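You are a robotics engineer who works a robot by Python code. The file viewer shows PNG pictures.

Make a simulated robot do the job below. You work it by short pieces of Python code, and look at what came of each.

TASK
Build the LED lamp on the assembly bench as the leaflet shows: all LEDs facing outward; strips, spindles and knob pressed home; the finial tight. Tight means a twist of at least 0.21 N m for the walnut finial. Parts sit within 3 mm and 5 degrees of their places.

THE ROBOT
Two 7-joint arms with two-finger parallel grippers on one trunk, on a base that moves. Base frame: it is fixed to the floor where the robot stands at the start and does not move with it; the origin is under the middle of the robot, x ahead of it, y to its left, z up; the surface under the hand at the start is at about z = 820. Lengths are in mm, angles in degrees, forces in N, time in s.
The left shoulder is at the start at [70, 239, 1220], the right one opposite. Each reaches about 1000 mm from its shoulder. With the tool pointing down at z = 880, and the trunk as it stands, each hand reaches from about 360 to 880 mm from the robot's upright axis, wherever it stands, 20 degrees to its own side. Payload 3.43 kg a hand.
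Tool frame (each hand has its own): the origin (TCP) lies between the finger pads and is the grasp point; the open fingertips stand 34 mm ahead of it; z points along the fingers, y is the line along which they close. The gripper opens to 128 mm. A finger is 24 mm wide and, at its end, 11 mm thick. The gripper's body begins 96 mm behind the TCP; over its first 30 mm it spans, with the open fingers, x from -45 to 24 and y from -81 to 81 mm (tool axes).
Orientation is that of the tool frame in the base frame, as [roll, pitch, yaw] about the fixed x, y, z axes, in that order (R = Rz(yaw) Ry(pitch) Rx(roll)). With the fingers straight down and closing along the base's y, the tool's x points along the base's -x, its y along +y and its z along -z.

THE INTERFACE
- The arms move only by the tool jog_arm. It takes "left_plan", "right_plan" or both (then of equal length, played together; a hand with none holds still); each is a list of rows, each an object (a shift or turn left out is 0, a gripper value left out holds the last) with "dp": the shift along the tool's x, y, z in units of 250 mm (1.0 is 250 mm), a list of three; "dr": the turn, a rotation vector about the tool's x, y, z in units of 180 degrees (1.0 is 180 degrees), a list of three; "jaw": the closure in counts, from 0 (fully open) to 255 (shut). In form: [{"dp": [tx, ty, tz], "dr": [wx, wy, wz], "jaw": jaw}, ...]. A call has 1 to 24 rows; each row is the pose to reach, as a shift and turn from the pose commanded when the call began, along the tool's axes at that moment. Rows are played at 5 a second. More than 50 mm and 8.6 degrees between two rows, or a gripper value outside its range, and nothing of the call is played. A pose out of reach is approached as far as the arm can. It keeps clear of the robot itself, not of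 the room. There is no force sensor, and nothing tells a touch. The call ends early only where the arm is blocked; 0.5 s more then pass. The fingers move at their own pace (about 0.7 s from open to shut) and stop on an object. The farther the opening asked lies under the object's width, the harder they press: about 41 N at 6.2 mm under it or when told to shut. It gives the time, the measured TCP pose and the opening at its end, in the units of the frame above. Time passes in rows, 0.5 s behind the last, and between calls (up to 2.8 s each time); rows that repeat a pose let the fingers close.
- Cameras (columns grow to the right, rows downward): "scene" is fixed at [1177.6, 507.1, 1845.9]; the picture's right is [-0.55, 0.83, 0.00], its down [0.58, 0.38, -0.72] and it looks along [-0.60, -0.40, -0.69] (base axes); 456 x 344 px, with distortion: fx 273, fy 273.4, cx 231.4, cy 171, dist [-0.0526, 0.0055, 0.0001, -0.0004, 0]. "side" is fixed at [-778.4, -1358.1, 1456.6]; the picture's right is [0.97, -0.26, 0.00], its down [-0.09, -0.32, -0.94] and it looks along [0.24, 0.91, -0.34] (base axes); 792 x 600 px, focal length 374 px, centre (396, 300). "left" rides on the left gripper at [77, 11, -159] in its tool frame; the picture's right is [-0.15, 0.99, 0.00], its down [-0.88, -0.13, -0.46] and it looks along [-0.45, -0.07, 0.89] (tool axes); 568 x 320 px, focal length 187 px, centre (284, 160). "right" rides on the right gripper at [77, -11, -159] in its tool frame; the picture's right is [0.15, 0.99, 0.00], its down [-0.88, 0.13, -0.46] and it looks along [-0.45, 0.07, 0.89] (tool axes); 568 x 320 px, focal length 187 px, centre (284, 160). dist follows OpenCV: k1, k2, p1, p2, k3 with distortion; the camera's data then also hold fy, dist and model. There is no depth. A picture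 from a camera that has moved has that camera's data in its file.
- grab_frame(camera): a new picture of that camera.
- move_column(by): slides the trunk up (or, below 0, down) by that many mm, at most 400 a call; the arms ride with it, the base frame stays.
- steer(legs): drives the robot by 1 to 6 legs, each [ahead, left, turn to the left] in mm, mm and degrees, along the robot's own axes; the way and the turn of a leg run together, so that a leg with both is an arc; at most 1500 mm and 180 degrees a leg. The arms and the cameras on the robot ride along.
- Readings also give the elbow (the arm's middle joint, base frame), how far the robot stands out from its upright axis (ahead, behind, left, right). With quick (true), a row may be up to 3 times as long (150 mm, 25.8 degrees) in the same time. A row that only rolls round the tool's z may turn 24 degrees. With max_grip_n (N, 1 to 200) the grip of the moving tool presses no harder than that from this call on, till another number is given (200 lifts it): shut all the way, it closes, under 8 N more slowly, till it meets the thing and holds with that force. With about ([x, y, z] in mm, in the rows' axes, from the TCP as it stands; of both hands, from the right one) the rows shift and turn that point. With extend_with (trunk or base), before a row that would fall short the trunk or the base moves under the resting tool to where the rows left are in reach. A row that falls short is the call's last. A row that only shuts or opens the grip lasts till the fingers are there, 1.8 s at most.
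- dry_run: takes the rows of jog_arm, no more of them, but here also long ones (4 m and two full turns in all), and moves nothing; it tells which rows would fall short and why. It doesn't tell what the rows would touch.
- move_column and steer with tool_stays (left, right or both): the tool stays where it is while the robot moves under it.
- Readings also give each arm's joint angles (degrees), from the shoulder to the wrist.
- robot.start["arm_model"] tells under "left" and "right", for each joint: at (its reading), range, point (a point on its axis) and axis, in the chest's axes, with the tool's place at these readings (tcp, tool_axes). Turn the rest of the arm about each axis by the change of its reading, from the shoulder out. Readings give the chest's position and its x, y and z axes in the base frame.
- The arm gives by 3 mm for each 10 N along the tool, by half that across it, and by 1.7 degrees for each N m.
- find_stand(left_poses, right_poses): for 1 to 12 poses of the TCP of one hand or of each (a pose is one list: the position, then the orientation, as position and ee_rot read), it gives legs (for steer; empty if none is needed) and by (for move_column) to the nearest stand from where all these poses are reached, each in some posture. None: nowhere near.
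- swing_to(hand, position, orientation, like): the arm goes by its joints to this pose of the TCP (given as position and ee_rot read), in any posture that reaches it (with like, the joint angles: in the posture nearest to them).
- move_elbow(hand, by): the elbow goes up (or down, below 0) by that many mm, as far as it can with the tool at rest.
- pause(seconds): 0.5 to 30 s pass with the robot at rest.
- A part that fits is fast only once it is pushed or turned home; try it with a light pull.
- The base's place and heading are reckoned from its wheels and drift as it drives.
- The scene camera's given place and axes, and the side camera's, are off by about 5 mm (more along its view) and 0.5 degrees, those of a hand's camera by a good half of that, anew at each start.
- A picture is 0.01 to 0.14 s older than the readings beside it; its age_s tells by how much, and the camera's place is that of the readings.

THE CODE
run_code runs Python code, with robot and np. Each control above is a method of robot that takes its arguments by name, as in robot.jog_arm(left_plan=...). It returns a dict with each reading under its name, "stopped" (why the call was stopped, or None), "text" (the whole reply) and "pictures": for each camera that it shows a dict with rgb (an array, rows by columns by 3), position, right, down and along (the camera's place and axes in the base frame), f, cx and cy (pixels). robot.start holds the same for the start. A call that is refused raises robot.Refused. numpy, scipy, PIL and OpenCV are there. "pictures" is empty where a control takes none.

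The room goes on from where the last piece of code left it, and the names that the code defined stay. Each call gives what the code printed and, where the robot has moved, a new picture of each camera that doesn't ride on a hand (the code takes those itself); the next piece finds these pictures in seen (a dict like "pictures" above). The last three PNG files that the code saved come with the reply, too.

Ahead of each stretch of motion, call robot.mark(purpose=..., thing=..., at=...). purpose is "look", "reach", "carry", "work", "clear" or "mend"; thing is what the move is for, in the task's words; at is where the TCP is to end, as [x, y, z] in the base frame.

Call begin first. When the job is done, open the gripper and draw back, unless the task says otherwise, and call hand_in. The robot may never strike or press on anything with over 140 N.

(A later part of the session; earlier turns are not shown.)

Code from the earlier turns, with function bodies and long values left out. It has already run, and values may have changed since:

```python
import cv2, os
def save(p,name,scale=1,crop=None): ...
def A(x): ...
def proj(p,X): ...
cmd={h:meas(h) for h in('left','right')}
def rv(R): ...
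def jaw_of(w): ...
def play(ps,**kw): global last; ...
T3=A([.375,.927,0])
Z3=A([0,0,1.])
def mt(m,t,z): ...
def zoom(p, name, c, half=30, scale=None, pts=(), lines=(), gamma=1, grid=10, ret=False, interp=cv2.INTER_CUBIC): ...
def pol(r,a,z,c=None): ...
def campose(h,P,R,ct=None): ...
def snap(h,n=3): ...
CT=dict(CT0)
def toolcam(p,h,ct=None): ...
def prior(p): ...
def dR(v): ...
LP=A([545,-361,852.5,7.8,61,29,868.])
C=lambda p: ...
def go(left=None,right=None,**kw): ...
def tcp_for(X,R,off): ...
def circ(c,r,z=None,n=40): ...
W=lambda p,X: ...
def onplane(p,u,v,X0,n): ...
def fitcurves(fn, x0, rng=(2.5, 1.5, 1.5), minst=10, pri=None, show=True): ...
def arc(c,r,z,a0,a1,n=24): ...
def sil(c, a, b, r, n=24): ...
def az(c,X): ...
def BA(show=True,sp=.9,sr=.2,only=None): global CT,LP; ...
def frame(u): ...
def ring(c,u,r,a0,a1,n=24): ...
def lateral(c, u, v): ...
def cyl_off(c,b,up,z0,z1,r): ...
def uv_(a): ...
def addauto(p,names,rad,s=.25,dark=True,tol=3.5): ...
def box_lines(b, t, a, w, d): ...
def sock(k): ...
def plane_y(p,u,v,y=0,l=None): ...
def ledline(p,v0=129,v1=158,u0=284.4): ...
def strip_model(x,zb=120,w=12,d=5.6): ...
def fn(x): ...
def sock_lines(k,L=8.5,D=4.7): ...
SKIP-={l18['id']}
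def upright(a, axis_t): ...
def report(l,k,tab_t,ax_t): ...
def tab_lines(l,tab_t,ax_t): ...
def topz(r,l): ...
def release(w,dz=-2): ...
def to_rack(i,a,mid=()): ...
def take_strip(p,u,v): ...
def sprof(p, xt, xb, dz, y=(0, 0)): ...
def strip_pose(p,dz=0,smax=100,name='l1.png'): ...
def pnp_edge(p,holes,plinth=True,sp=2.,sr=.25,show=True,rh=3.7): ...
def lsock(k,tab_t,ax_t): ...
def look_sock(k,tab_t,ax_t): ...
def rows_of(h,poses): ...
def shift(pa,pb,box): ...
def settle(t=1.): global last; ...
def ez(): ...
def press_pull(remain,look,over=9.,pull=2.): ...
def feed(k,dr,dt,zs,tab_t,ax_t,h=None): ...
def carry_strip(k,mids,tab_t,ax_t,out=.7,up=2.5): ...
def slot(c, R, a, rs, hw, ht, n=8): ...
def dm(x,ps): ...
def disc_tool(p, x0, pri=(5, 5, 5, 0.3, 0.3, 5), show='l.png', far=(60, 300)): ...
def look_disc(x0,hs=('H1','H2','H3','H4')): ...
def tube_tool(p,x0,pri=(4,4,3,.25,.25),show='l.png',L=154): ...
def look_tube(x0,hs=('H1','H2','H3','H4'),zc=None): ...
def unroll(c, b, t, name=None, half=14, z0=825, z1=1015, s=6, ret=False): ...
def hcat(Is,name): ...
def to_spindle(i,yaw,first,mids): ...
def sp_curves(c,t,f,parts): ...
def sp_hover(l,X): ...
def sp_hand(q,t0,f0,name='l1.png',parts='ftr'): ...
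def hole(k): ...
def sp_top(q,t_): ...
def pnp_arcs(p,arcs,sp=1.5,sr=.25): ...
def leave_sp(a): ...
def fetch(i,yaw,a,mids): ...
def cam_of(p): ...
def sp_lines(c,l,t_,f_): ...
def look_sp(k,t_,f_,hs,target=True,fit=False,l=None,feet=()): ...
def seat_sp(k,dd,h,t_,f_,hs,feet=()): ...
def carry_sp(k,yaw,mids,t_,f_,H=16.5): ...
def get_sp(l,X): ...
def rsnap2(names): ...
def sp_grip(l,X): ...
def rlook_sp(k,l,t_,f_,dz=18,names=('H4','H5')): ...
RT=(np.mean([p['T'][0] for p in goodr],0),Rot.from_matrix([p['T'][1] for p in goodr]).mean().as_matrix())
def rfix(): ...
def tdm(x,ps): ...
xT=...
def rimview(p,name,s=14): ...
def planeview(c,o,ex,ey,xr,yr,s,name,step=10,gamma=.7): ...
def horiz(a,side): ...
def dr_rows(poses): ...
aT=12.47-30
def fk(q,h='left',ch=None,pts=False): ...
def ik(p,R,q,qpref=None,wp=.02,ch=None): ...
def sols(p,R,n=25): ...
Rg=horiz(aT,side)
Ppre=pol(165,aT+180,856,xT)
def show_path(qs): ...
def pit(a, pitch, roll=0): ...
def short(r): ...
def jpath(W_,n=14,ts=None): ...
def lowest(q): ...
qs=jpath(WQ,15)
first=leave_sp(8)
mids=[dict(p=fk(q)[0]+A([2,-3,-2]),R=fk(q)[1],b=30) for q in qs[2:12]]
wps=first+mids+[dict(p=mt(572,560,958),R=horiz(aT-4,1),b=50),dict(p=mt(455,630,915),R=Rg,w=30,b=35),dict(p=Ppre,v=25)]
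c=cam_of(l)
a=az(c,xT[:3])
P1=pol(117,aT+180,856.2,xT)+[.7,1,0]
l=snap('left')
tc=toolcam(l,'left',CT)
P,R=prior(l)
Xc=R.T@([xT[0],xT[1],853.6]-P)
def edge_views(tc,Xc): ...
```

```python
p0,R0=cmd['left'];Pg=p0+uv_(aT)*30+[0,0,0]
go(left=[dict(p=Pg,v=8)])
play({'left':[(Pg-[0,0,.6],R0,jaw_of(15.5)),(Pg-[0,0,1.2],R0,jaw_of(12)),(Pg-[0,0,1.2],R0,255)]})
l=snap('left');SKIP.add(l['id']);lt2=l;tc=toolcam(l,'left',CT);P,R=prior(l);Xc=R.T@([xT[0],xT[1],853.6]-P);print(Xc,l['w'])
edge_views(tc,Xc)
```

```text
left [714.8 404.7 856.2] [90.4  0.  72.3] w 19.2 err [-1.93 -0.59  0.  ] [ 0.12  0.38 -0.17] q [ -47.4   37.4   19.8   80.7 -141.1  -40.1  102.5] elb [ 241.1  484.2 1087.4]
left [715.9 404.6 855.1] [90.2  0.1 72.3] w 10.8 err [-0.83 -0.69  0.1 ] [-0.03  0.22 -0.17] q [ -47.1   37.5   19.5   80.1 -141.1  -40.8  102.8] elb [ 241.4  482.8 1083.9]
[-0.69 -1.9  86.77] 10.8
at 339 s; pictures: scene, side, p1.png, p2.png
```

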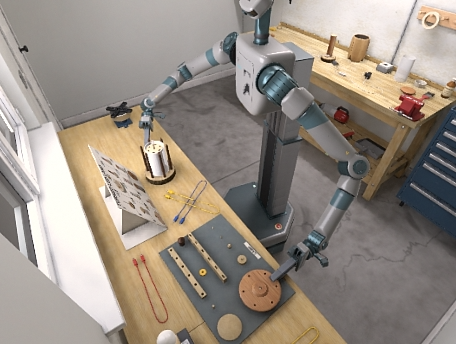

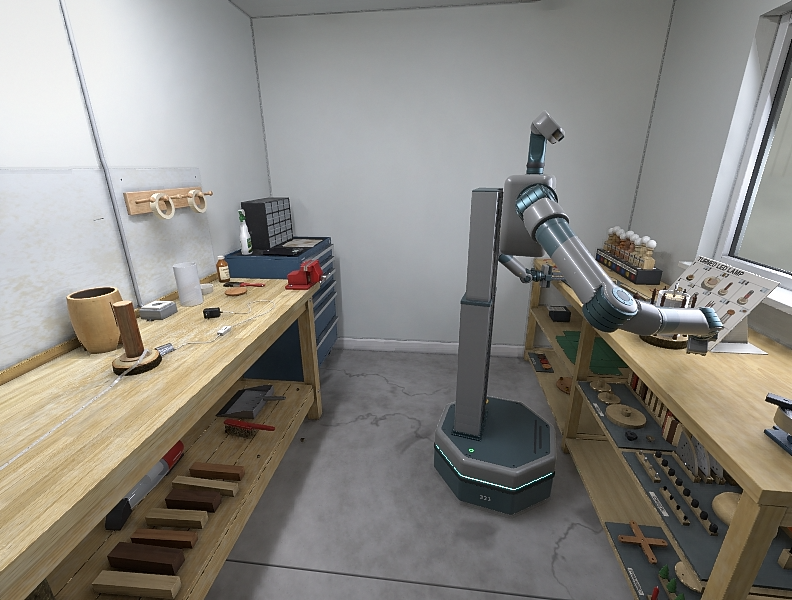

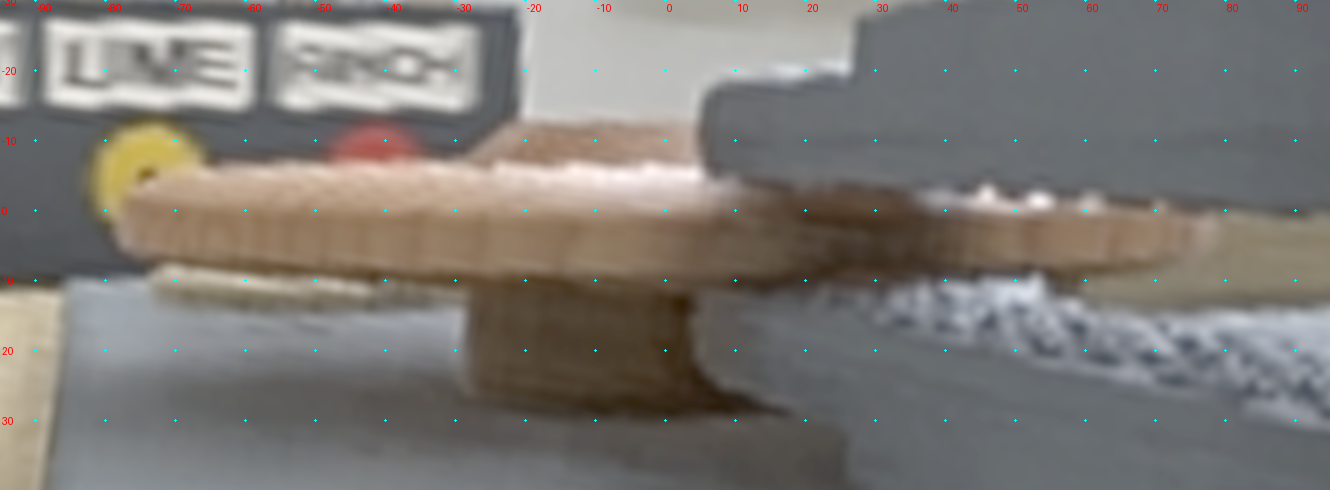

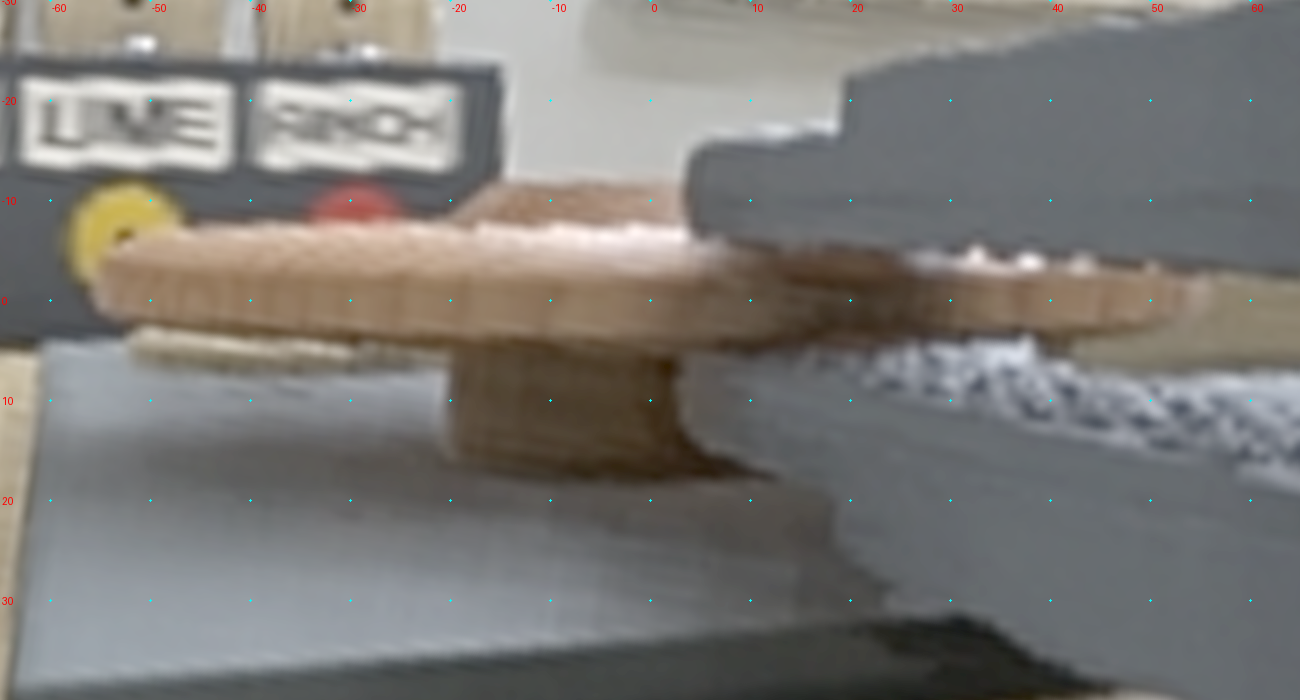

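```python
p0,R0=cmd['left'];Dt=A([-.6,-.4,86.8]);Rl=horiz(-81.9,1)
Pt=tcp_for([LP[0],LP[1],1059.5],Rl,Dt)+A([.7,.5,1.5])
wps=[dict(p=p0+[0,0,24],v=8,b=5),dict(p=p0+[0,0,75],v=25,b=30),dict(p=mt(575,430,975),R=horiz(aT-15,1),v=40,b=70),dict(p=mt(600,210,1020),R=horiz(aT-38,1),v=40,b=70),dict(p=Pt+T3*105+[0,0,14],R=horiz(-76,1),v=36,b=40),dict(p=Pt+[0,0,10],R=Rl,v=20,b=7),dict(p=Pt,v=5)]
robot.mark(purpose='carry',thing='top disc',at=list(Pt-[0,0,46]))
go(left=wps);settle()
l=snap('left');SKIP.add(l['id']);lt3=l;r_=rfix();rt3=r_
save(l,'full.png',2)
c=cam_of(l);a=az(c,LP[:3]);print(a,c['position'])
planeview(c,[LP[0],LP[1],0],uv_(a+90),-Z3,(-95,95),(-1085,-985),7,'p1.png',gamma=.6)
zoom(C(r_),'r.png',[LP[0],LP[1],1040],(70,90),scale=6,lines=[circ(LP,76,1054)]+[circ(pol(60.8,8.02+60*k,1054,LP),3.4) for k in range(6)]+[circ(LP,4.3,1054)],gamma=.7)
```

```text
left [ 537.9 -276.9 1058.1] [90.3  0.1  8.2] w 10.8 err [-0.4  -1.61 -3.3 ] [0.28 0.14 0.1 ] q [   2.5   30.3  -28.   128.7 -140.8   23.    81.9] elb [421.3 272.7 957.4]
left [ 537.9 -276.9 1058.1] [90.3  0.1  8.2] w 10.8 err [-0.4  -1.61 -3.3 ] [0.28 0.14 0.1 ] q [   2.5   30.3  -28.   128.7 -140.8   23.    81.8] elb [421.3 272.7 957.4]
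80.2831543587835 [ 592.86 -107.03 1070.16]
r.png origin 422 24 scale 6
at 347 s; pictures: scene, side, full.png, p1.png, r.png
```

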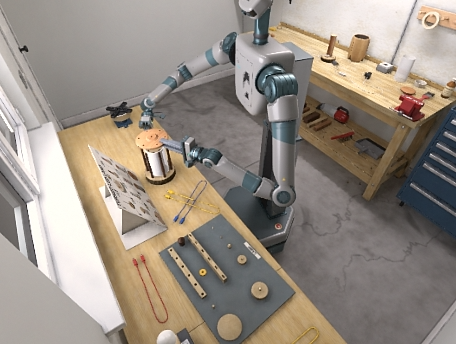

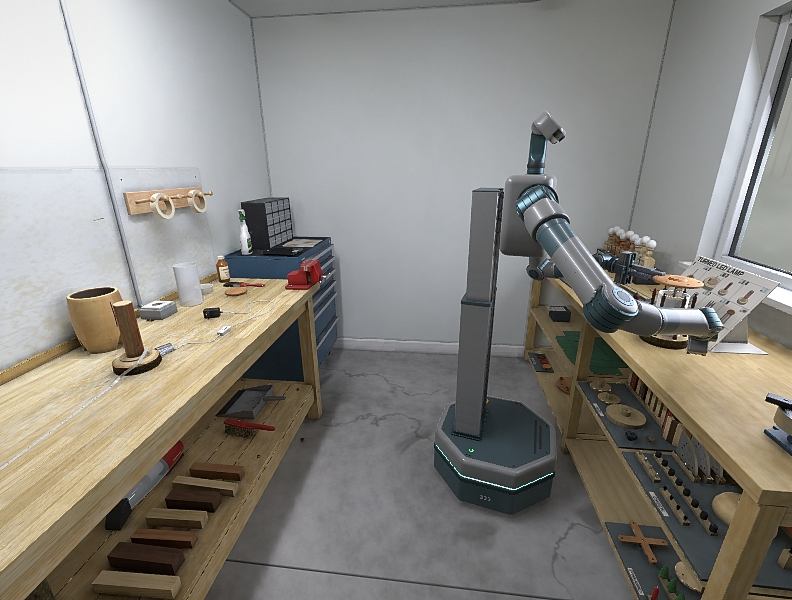

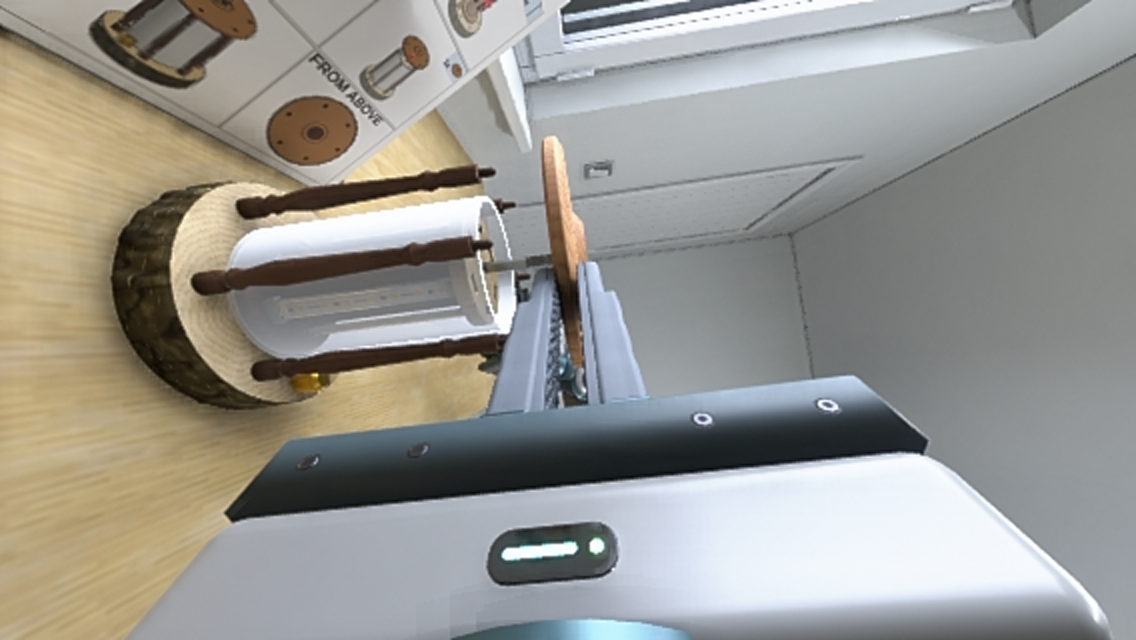

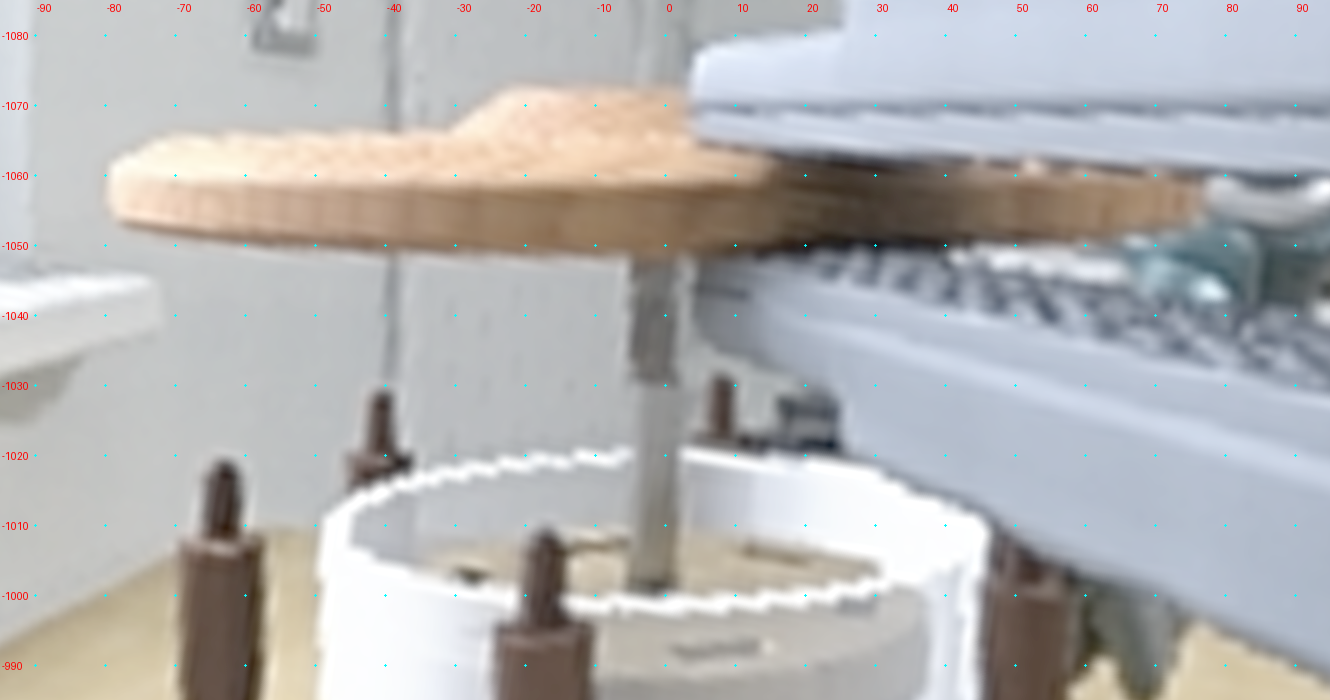

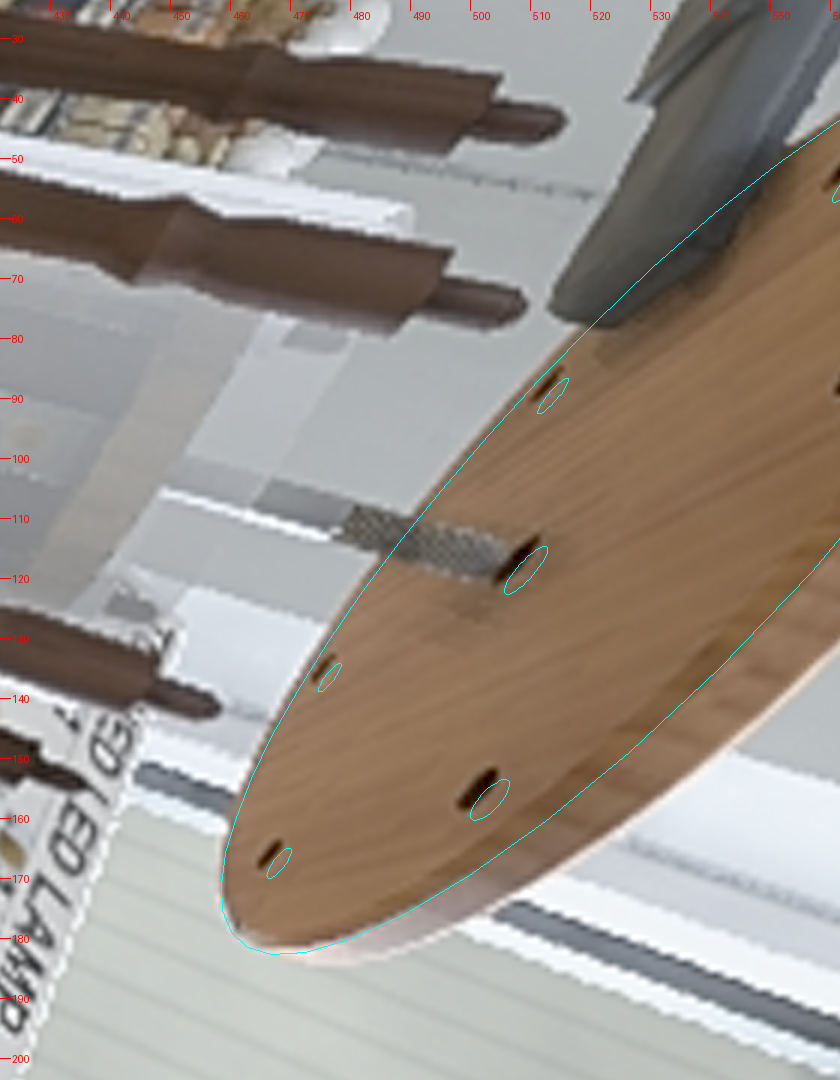

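```python
def lamp_curves(c,ks,zt=1008.3,rod=(1032,1046),feet=()):
    o=[]
    for k in ks:
        H=hole(k)[0];o+=[(c,s) for s in sil(c,[H[0],H[1],zt-17],[H[0],H[1],zt-3],5.5,8)]+[(c,s) for s in sil(c,[H[0],H[1],zt+3],[H[0],H[1],zt+8],2.9,4)]
    for k in feet:
        H=hole(k)[0];a=az(c,H);o+=[(c,arc(H,6.1,H[2],a-70,a+70,10))]+[(c,s) for s in sil(c,H+[0,0,2],H+[0,0,9],6.1,4)]
    return o
def refit(p,ks,feet,extra=lambda c:[],sp=1.2,sr=.25):
    P,R=p['T'] if 'T' in p else prior(p)
    cam=lambda x:dict(campose(p['h'],P+x[:3],dR(x[3:6])@R,CT),rgb=p['rgb'])
    x=fitcurves(lambda x:lamp_curves(cam(x),ks,feet=feet)+extra(cam(x)),np.zeros(6),rng=(2,1.4,1.2),pri=[sp]*3+[sr]*3)
    p['T']=(P+x[:3],dR(x[3:6])@R);p['c']=cam(x)
refit(r_,[2,3,4],[3,4,5])
refit(l,[0,1],[0,1,2])
def axis_off(c,z0,z1,r,cen=None):
    cen=LP if cen is None else cen;w=np.cross(Z3,c['position']-[cen[0],cen[1],0]);w/=np.linalg.norm(w)
    y=fitcurves(lambda y:[(c,s) for s in sil(c,[cen[0],cen[1],z0]+w*y[0],[cen[0],cen[1],z1]+w*y[0],y[1])],[0,r],rng=(2,1.5),show=False);return y,w
print('rod in right',axis_off(C(r_),1030,1046,3.3),'left',axis_off(C(l),1031,1046,3.3),axis_off(C(l),1012,1026,4))
for k in(2,3,4,5): print(k,'right',axis_off(C(r_),1011,1016.5,2.9,hole(k)[0])[0])
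for k in(0,1,4,5): print(k,'left',axis_off(C(l),1012,1016.5,2.9,hole(k)[0])[0])
def under(x,c,ks):
    R=dR([x[3],x[4],0]);o=[(c,x[:3]+arc([0,0],x[7],0,0,345,24)@R.T)]
    for k in ks: o.append((c,x[:3]+arc(pol(60.8,8.02+60*k+x[5],0,[0,0]),x[6],0,0,345,24)@R.T))
    return o
print([ (k,proj(C(r_),pol(60.8,8.02+60*k,1052.5,LP))[0].round(0)) for k in range(6)])
```

```text
fit [-1.92  2.26 -0.07  0.05  0.12 -0.93] [(8, -0.35, 0.14), (8, 0.41, 0.16), (4, 0.09, 0.12), (4, -0.02, 0.1), (8, -0.35, 0.13), (8, 0.25, 0.08), (4, 0.17, 0.14), (4, -0.24, 0.03), (8, -0.09, 0.16), (8, 0.11, 0.09), (4, 0.45, 0.14), (4, -0.37, 0.08), (10, -0.06, 0.14), (4, -0.56, 0.07), (4, 0.27, 0.09), (10, 0.01, 0.1), (4, -0.4, 0.12), (4, 0.27, 0.04), (10, 0.05, 0.07), (4, -0.08, 0.06), (4, 0.19, 0.07)]
fit [-0.31 -0.05  4.01  0.56  0.15 -0.21] [(8, 0.16, 0.21), (8, 0.05, 0.2), (4, 0.57, 0.72), (4, -0.1, 0.56), (8, -0.15, 0.23), (8, 0.01, 0.21), (4, -0.31, 0.42), (4, 0.46, 0.66), (10, 0.09, 0.69), (4, 0.09, 0.45), (4, 0.17, 0.48), (8, 0.2, 0.45), (4, -0.07, 0.59), (3, -0.14, 0.36), (7, -0.42, 0.36), (4, 0.48, 0.17), (4, 0.03, 0.71)]
rod in right (array([0.09, 3.33]), array([ 0.6, -0.8,  0. ])) left (array([-0.79,  3.44]), array([-0.99,  0.17,  0.  ])) (array([-0.18,  2.96]), array([-0.99,  0.17,  0.  ]))
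2 right [0.02 2.85]
3 right [0.02 2.75]
4 right [-0.05  2.55]
5 right [-0.17  2.5 ]
0 left [-0.05  5.45]
1 left [0.12 5.62]
4 left [-1.93  2.54]
5 left [-0.83  4.81]
[(0, array([476., 136.])), (1, array([513.,  89.])), (2, array([564.,  52.])), (3, array([565.,  87.])), (4, array([501., 157.])), (5, array([467., 167.]))]
at 347 s; pictures: none, as the robot has not moved
```

```python
r_['T']=RT;r_['c']=dict(campose('right',*RT,CT),rgb=r_['rgb']);del l['T'];del l['c']
def disc_vs_lamp(r_,zb,ks=(0,1,4,5),show=True):
    c=C(r_)
    ten={k:axis_off(c,1011,1016.5,2.8,hole(k)[0])[0][0] for k in(2,3,4,5)};rod=axis_off(c,1030,min(1046,zb-6),3.3)[0][0] if zb>1042 else None
    print('tenon offsets',{k:round(v,2) for k,v in ten.items()},'rod',rod)
    x=fitcurves(lambda x:under(x,c,ks),[LP[0],LP[1],zb,0,0,0,3.4,4.3],rng=(2,1.3,1.),pri=[1.5,1.5,2,.6,.6,1,.3,.3])
    w=np.cross(Z3,c['position']-LP[:3]);w/=np.linalg.norm(w);v=np.cross(w,Z3);d=x[:3]-[LP[0],LP[1],0]
    print('lateral',d@w,'toward camera',d@v,'z',d[2],'tilt',x[3:5],'turn',x[5],'w',w)
    if show: zoom(c,'r.png',[LP[0],LP[1],zb-10],(55,70),scale=8,lines=[s for _,s in under(x,c,range(6))],gamma=.7)
    return x
x=disc_vs_lamp(r_,1052.3)
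```

```text
tenon offsets {2: np.float64(-0.29), 3: np.float64(0.8), 4: np.float64(1.03), 5: np.float64(0.03)} rod 0.20020275873447782
fit [ 547.44 -361.6  1051.63    0.02    0.12    0.3     3.47    4.33] [(24, -0.06, 0.17), (24, 0.04, 0.14), (24, 0.04, 0.14), (24, -0.02, 0.1), (24, -0.03, 0.12)]
lateral -1.2733822784877291 toward camera 1.2830573763336883 z 1051.6280922706999 tilt [0.02 0.12] turn 0.3015660832583624 w [ 0.62 -0.79  0.  ]
r.png origin 440 45 scale 8
at 347 s; pictures: r.png
```

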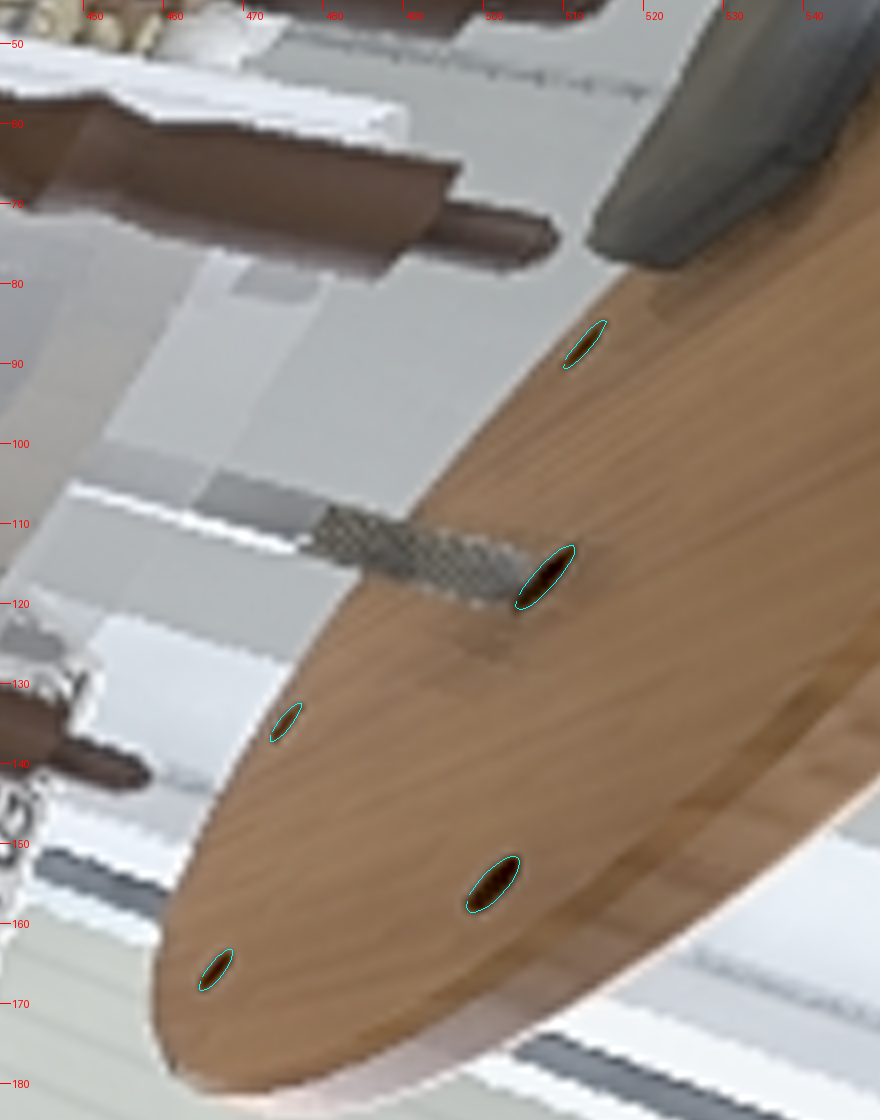

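```python
def profile(c,z0,z1,xr,cen=None):
    cen=LP if cen is None else cen;a=az(c,cen[:3]);xs=np.arange(*xr,.1);zs=np.linspace(z0,z1,8)
    X=A([cen[0],cen[1],0])+xs[None,:,None]*uv_(a+90)+zs[:,None,None]*Z3;uv=proj(c,X.reshape(-1,3)).reshape(8,-1,2).astype(np.float32)
    return xs,cv2.remap(np.asarray(c['rgb']).astype(np.float32),uv[...,0],uv[...,1],cv2.INTER_LINEAR).mean(0)
def edge_at(c,z0,z1,x,rng=3):
    xs,pr=profile(c,z0,z1,(x-rng-.5,x+rng+.5));g=np.linalg.norm(pr[10:]-pr[:-10],axis=1);xm=xs[5:-5];i=np.argmax(g);m=np.abs(xm-xm[i])<1.6;w=np.clip(g[m]-.4*g[i],0,None);return (xm[m]*w).sum()/w.sum()
def plane_x(c,X):
    a=az(c,LP[:3]);u,v=proj(c,X)[0];return (onplane(c,u,v,A([LP[0],LP[1],0]),uv_(a))-[LP[0],LP[1],0])@uv_(a+90)
c=cam_of(l)
rodx=(edge_at(c,1033,1045,-5,2)+edge_at(c,1033,1045,2.2,2))/2;rodx2=(edge_at(c,1008,1017,-5,2)+edge_at(c,1008,1017,2.2,2))/2
eL,eR=edge_at(c,1056,1058.5,-79.8),edge_at(c,1056,1058.5,77.5);print('rod',rodx,rodx2,'disc',eL,eR,(eL+eR)/2,(eR-eL)/2)
for k,(x0,hw,z0,z1) in {0:(-63.3,2.7,1010,1016),1:(-17.2,3,1002,1006),5:(-40.7,2,1022,1027),4:(7.8,2,1024,1029),2:(51.5,6,990,998)}.items():
    m=(edge_at(c,z0,z1,x0-hw,1.8)+edge_at(c,z0,z1,x0+hw,1.8))/2;H=hole(k)[0];e=plane_x(c,[H[0],H[1],1014]);e1=plane_x(c,pol(LP[4],hole(k)[1]+1,1014,LP))
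    print(k,round(m,2),'model',round(e,2),'diff',round(m-e,2),'per deg',round(e1-e,2))
print(prior(l)[0],np.degrees(np.arctan2(prior(l)[1][1,2],prior(l)[1][0,2])),W(dict(T=prior(l)),Dt)-[LP[0],LP[1],0])
```

```text
rod -1.8009812949038149 -1.0389869306920083 disc -79.60418405286103 77.37155738698893 -1.116313332936052 78.48787071992498
0 -63.21 model -62.37 diff -0.83 per deg 0.1
1 -17.08 model -16.77 diff -0.31 per deg 1.33
5 -40.57 model -38.84 diff -1.73 per deg -0.71
4 8.11 model 10.5 diff -2.39 per deg -0.85
2 51.66 model 53.44 diff -1.78 per deg 0.64
[ 538.48 -276.19 1059.89] -81.84529953389097 [   0.97   -0.39 1059.24]
at 347 s; pictures: none, as the robot has not moved
```

```python
def move_disc(d,dyaw=0,zs=(0,),tilt=(0,0)):
    p0,R0=cmd['left'];c0=p0+R0@Dt;R1=dR([tilt[0],tilt[1],dyaw])@R0
    play({'left':[(c0+[d[0],d[1],-z]-R1@Dt,R1,255) for z in zs]})
def measure_top(zb):
    l=snap('left');SKIP.add(l['id']);r_=rfix();x=disc_vs_lamp(r_,zb);c=cam_of(l);a=az(c,LP[:3])
    zm=prior(l)[0][2]-2.6
    z0,z1=(1033,min(zb-6,1045)) if zb>1043 else (1008,1016)
    rodx=(edge_at(c,z0,z1,-5,2)+edge_at(c,z0,z1,2.2,2))/2
    eL,eR=edge_at(c,zm-1.2,zm+1.2,-79.8),edge_at(c,zm-1.2,zm+1.2,77.5);print('left: rod',rodx,'disc',(eL+eR)/2,(eR-eL)/2)
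    planeview(c,[LP[0],LP[1],0],uv_(a+90),-Z3,(-95,95),(-1085,-985),7,'p1.png',gamma=.6)
    return l,r_,x
move_disc([-.05,-1.8],.55,zs=(0,.3,.6))
l,r_,x=measure_top(1051)
```

```text
left [ 537.9 -278.1 1057.7] [90.  -0.1  8.7] w 10.8 err [ 0.48 -0.9  -3.1 ] [ 0.02 -0.1   0.05] q [   2.2   29.4  -27.7  128.6 -141.6   23.2   81.6] elb [416.6 269.2 955.6]
tenon offsets {2: np.float64(-0.27), 3: np.float64(0.81), 4: np.float64(1.04), 5: np.float64(0.01)} rod 0.1432044317245929
fit [ 548.93 -362.43 1051.16   -1.31    1.26    0.55    1.87    1.91] [(24, -0.19, 0.34), (24, -0.26, 0.22), (24, -0.34, 0.19), (23, 0.57, 0.27), (23, -0.39, 0.23)]
lateral 0.30377257799442187 toward camera 0.6219499211738492 z 1051.1615912367865 tilt [-1.31  1.26] turn 0.546215557363607 w [ 0.62 -0.79  0.  ]
r.png origin 438 44 scale 8
left: rod -1.2247058730411438 disc -1.3118666855413323 78.01753341250622
at 348 s; pictures: scene, side, r.png, p1.png
```

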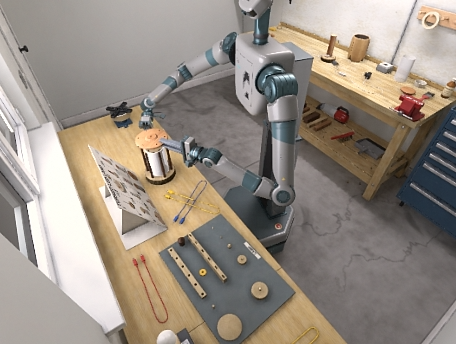

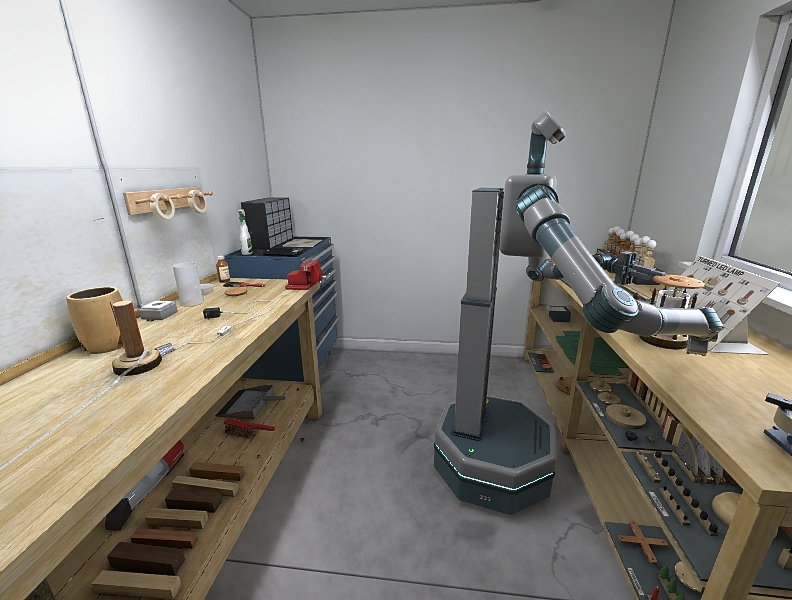

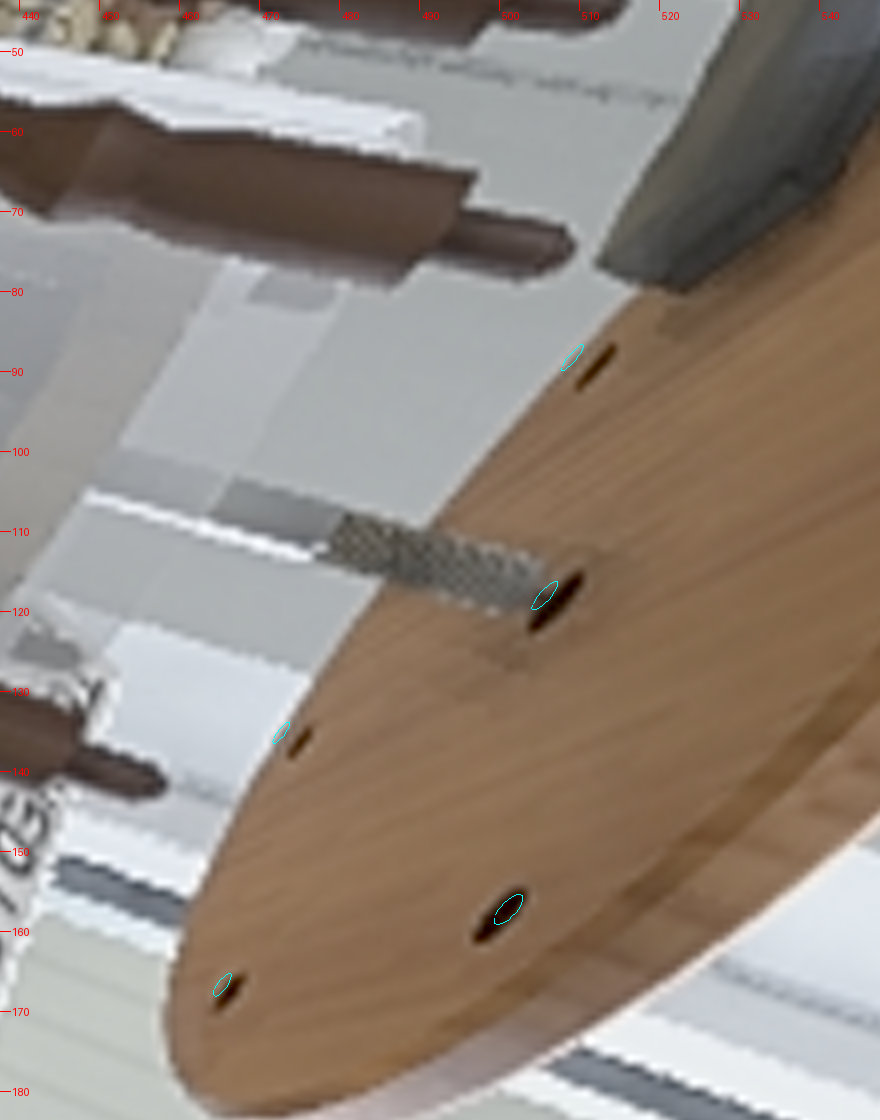

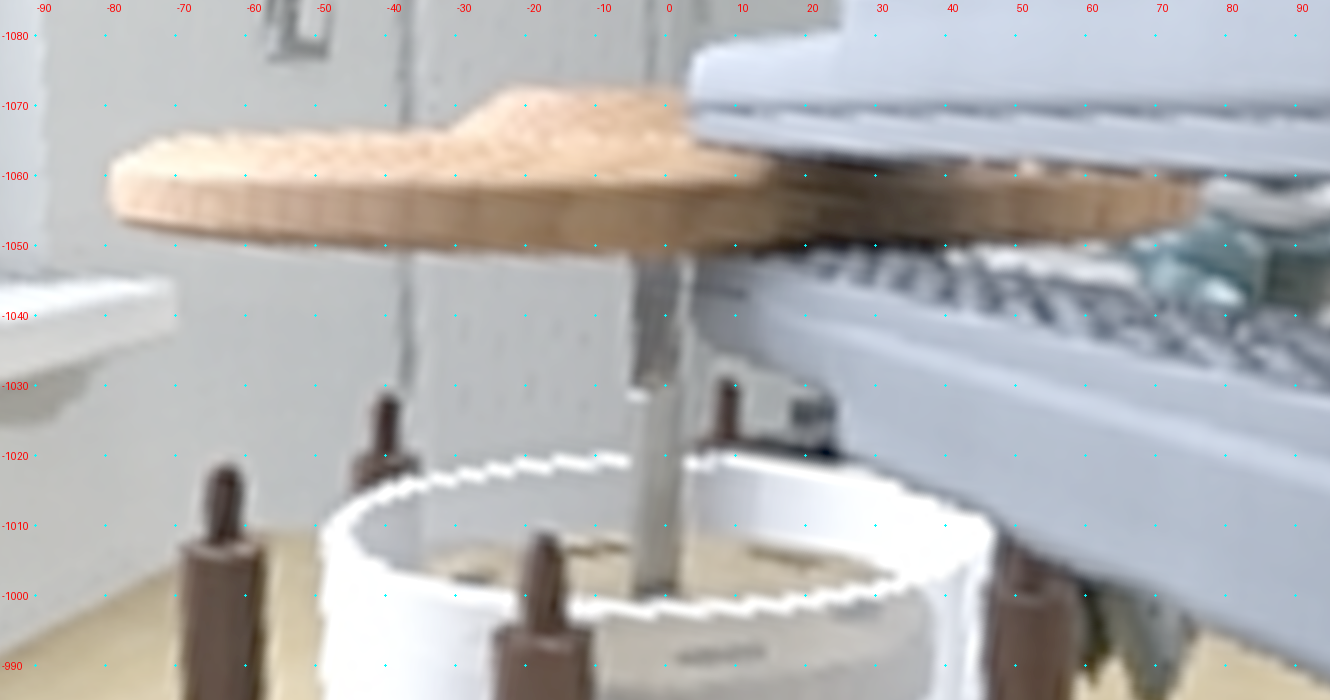

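```python
def disc_vs_lamp(r_,zb,ks=(0,1,4,5),show=True):
    c=C(r_);g=r_['rgb'].astype(np.float32).mean(2)
    rod=axis_off(c,1030,min(1046,zb-6),3.3)[0][0] if zb>1042 else 0.17
    # coarse search over lateral shift and height by darkness at the holes
    w=np.cross(Z3,c['position']-LP[:3]);w/=np.linalg.norm(w);v=np.cross(w,Z3);best=[]
    from scipy.ndimage import map_coordinates
    for dl in np.arange(-2,2.1,.5):
        for dz in np.arange(-4,4.1,.4):
            X=A([[LP[0],LP[1],zb]]+[pol(60.8,8.8+60*k,zb,LP) for k in ks])+w*dl+[0,0,dz];uv=proj(c,X);best.append((map_coordinates(g,uv.T[::-1],order=1).sum(),dl,dz))
    _,dl,dz=min(best);x0=[LP[0]+w[0]*dl,LP[1]+w[1]*dl,zb+dz,0,0,.8,3.45,4.3]
    x=fitcurves(lambda x:under(x,c,ks),x0,rng=(1,.8,.8),pri=[1.,1.,2,.5,.5,1,.05,.05]);d=x[:3]-[LP[0],LP[1],0]
    print('lateral-rod %.2f toward camera %.2f z %.2f'%(d@w-rod,d@v,d[2]),'tilt',x[3:5],'turn-tenons %.2f'%(x[5]-.85))
    if show: zoom(c,'r.png',[LP[0],LP[1],zb-10],(55,70),scale=8,lines=[s for _,s in under(x,c,range(6))],gamma=.7)
    return x
x=disc_vs_lamp(r_,1051.5)
```

```text
fit [ 549.58 -362.77 1052.6    -0.24   -0.01    0.84    3.45    4.29] [(24, -0.05, 0.13), (24, 0.06, 0.18), (24, 0.07, 0.12), (24, -0.05, 0.1), (24, -0.02, 0.11)]
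lateral-rod 0.86 toward camera 0.33 z 1052.60 tilt [-0.24 -0.01] turn-tenons -0.01
r.png origin 439 44 scale 8
at 348 s; pictures: r.png
```

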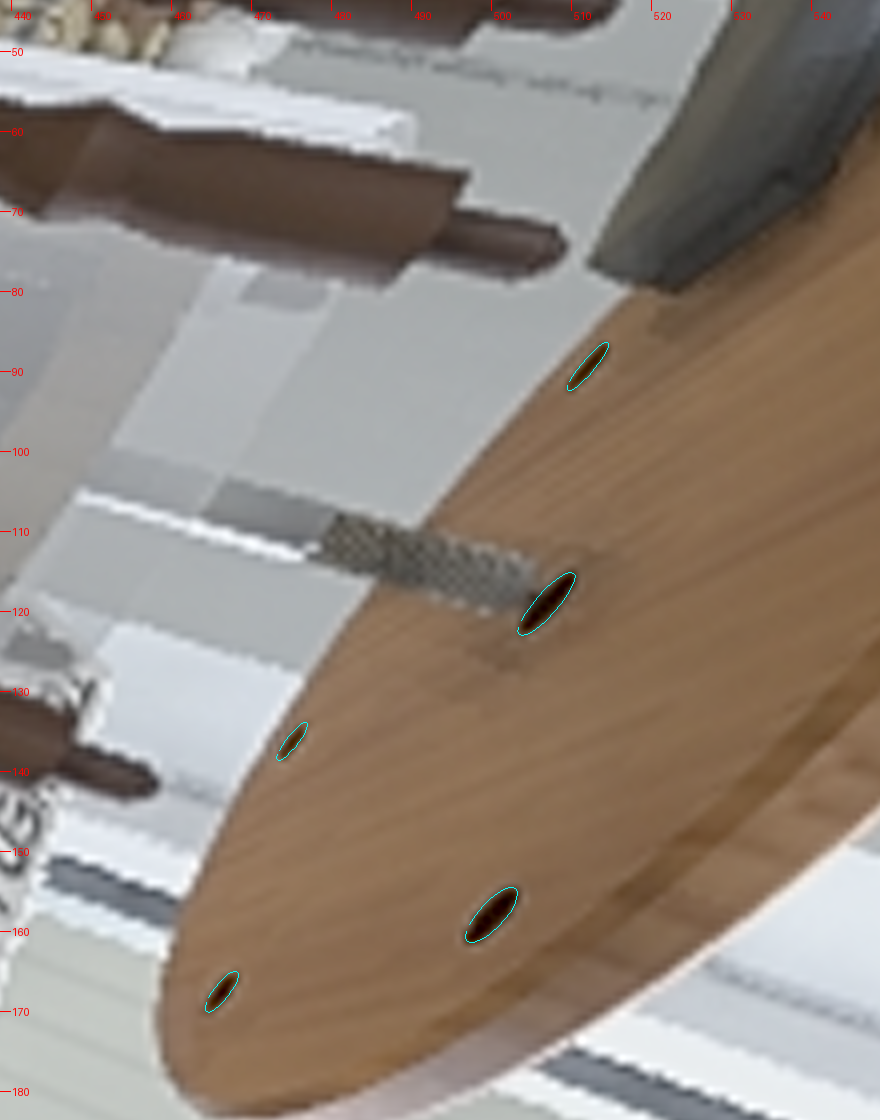

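```python
move_disc([-.1,.8],0,zs=(.3,1,2,3.5,5.5,8,11,14,17,19,20))
l,r_,x=measure_top(1032.3)
```

```text
left [ 536.5 -278.  1039.5] [90.1  0.   8.7] w 10.8 err [-0.82 -1.6  -1.3 ] [0.1  0.02 0.05] q [   1.2   29.7  -28.8  126.5 -140.9   20.3   79.6] elb [416.6 277.7 954.3]
fit [ 549.07 -362.3  1032.99    0.03    0.25    0.78    3.48    4.29] [(23, -0.03, 0.32), (24, 0.21, 0.24), (24, 0.3, 0.14), (24, -0.06, 0.12), (24, 0.21, 0.18)]
lateral-rod 0.12 toward camera 0.44 z 1032.99 tilt [0.03 0.25] turn-tenons -0.07
r.png origin 417 38 scale 8
left: rod -1.7105340113508178 disc -1.3845755913126823 78.18008434260776
at 351 s; pictures: scene, side, r.png, p1.png
```

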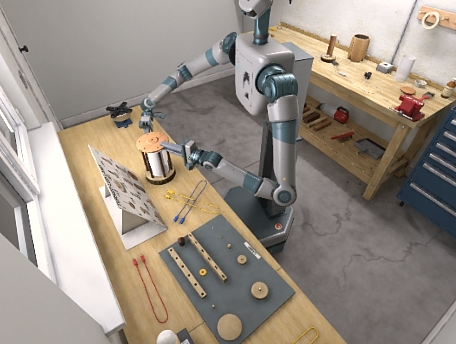

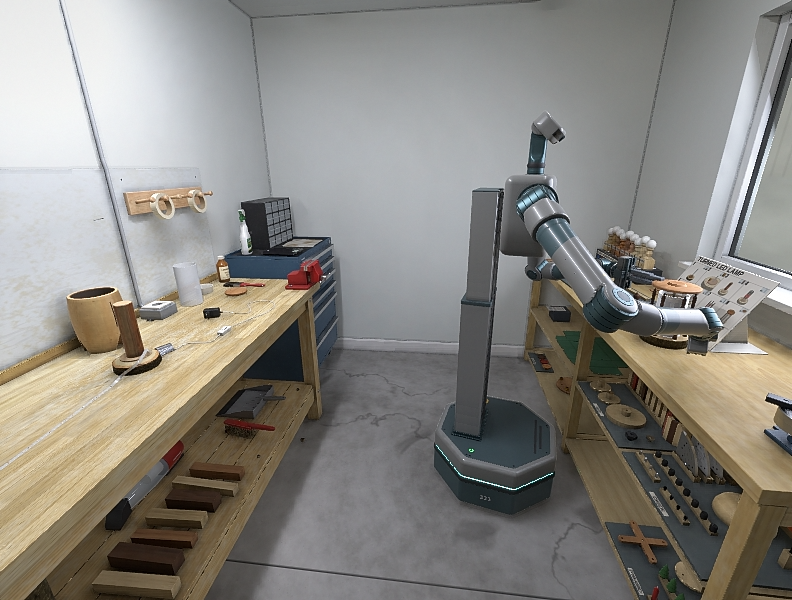

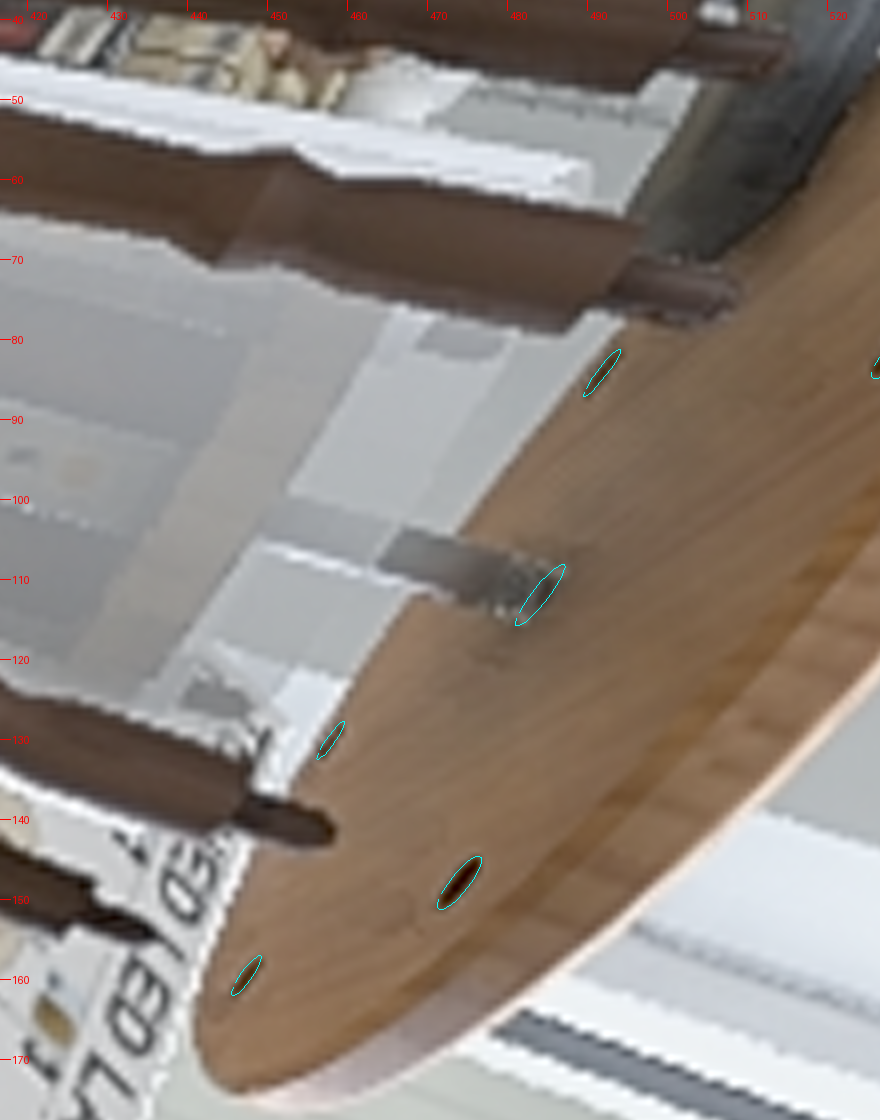

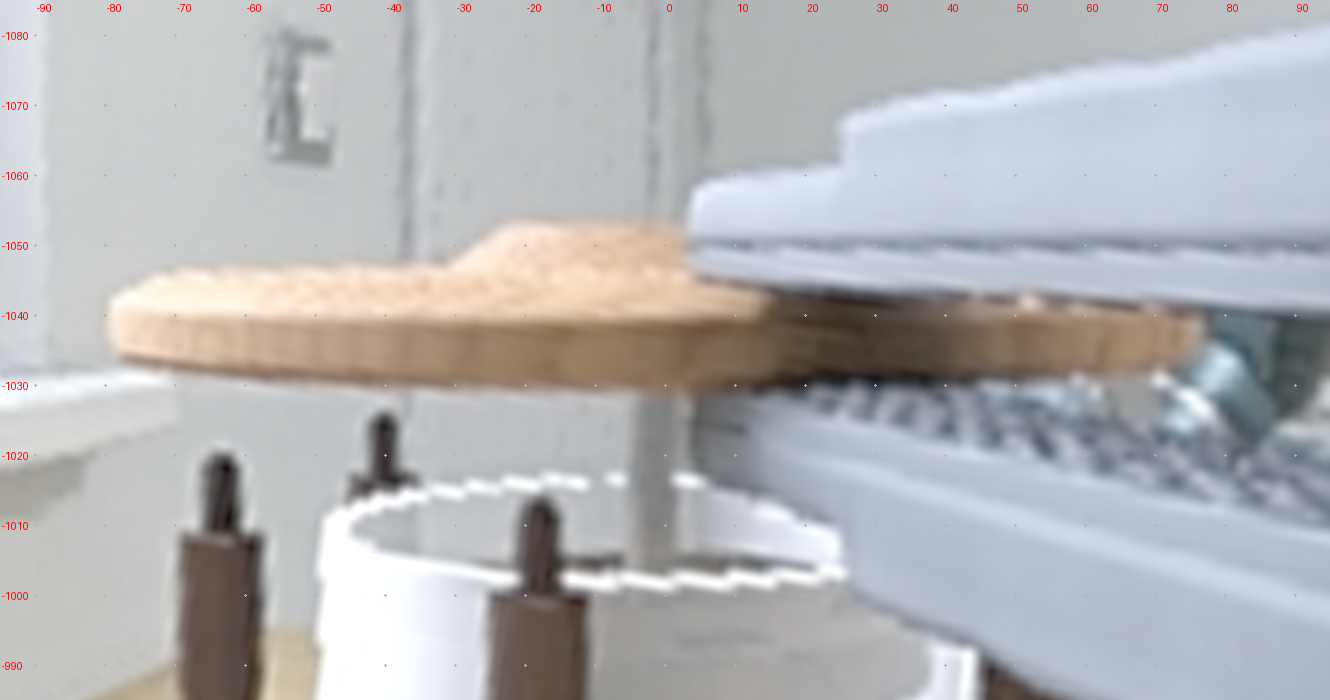

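```python
move_disc([.1,.1],0,zs=(1.5,3,4.5,6,7.5,9))
r_=rfix();x=disc_vs_lamp(r_,1024.5)
```

```text
left [ 536.7 -277.9 1032. ] [89.3 -0.1  8.7] w 10.8 err [-0.72 -1.6   0.2 ] [-0.68 -0.2   0.05] q [   1.2   30.4  -30.   125.1 -139.9   17.2   78.4] elb [413.6 275.7 955.1]
fit [ 548.9  -361.26 1027.44   -0.67    0.81    1.55    3.43    4.29] [(18, -0.31, 0.33), (24, -0.06, 0.21), (24, 0.2, 0.3), (24, -0.04, 0.1), (23, -0.4, 0.35)]
lateral-rod -0.80 toward camera -0.07 z 1027.44 tilt [-0.67  0.81] turn-tenons 0.70
r.png origin 409 36 scale 8
at 352 s; pictures: scene, side, r.png
```

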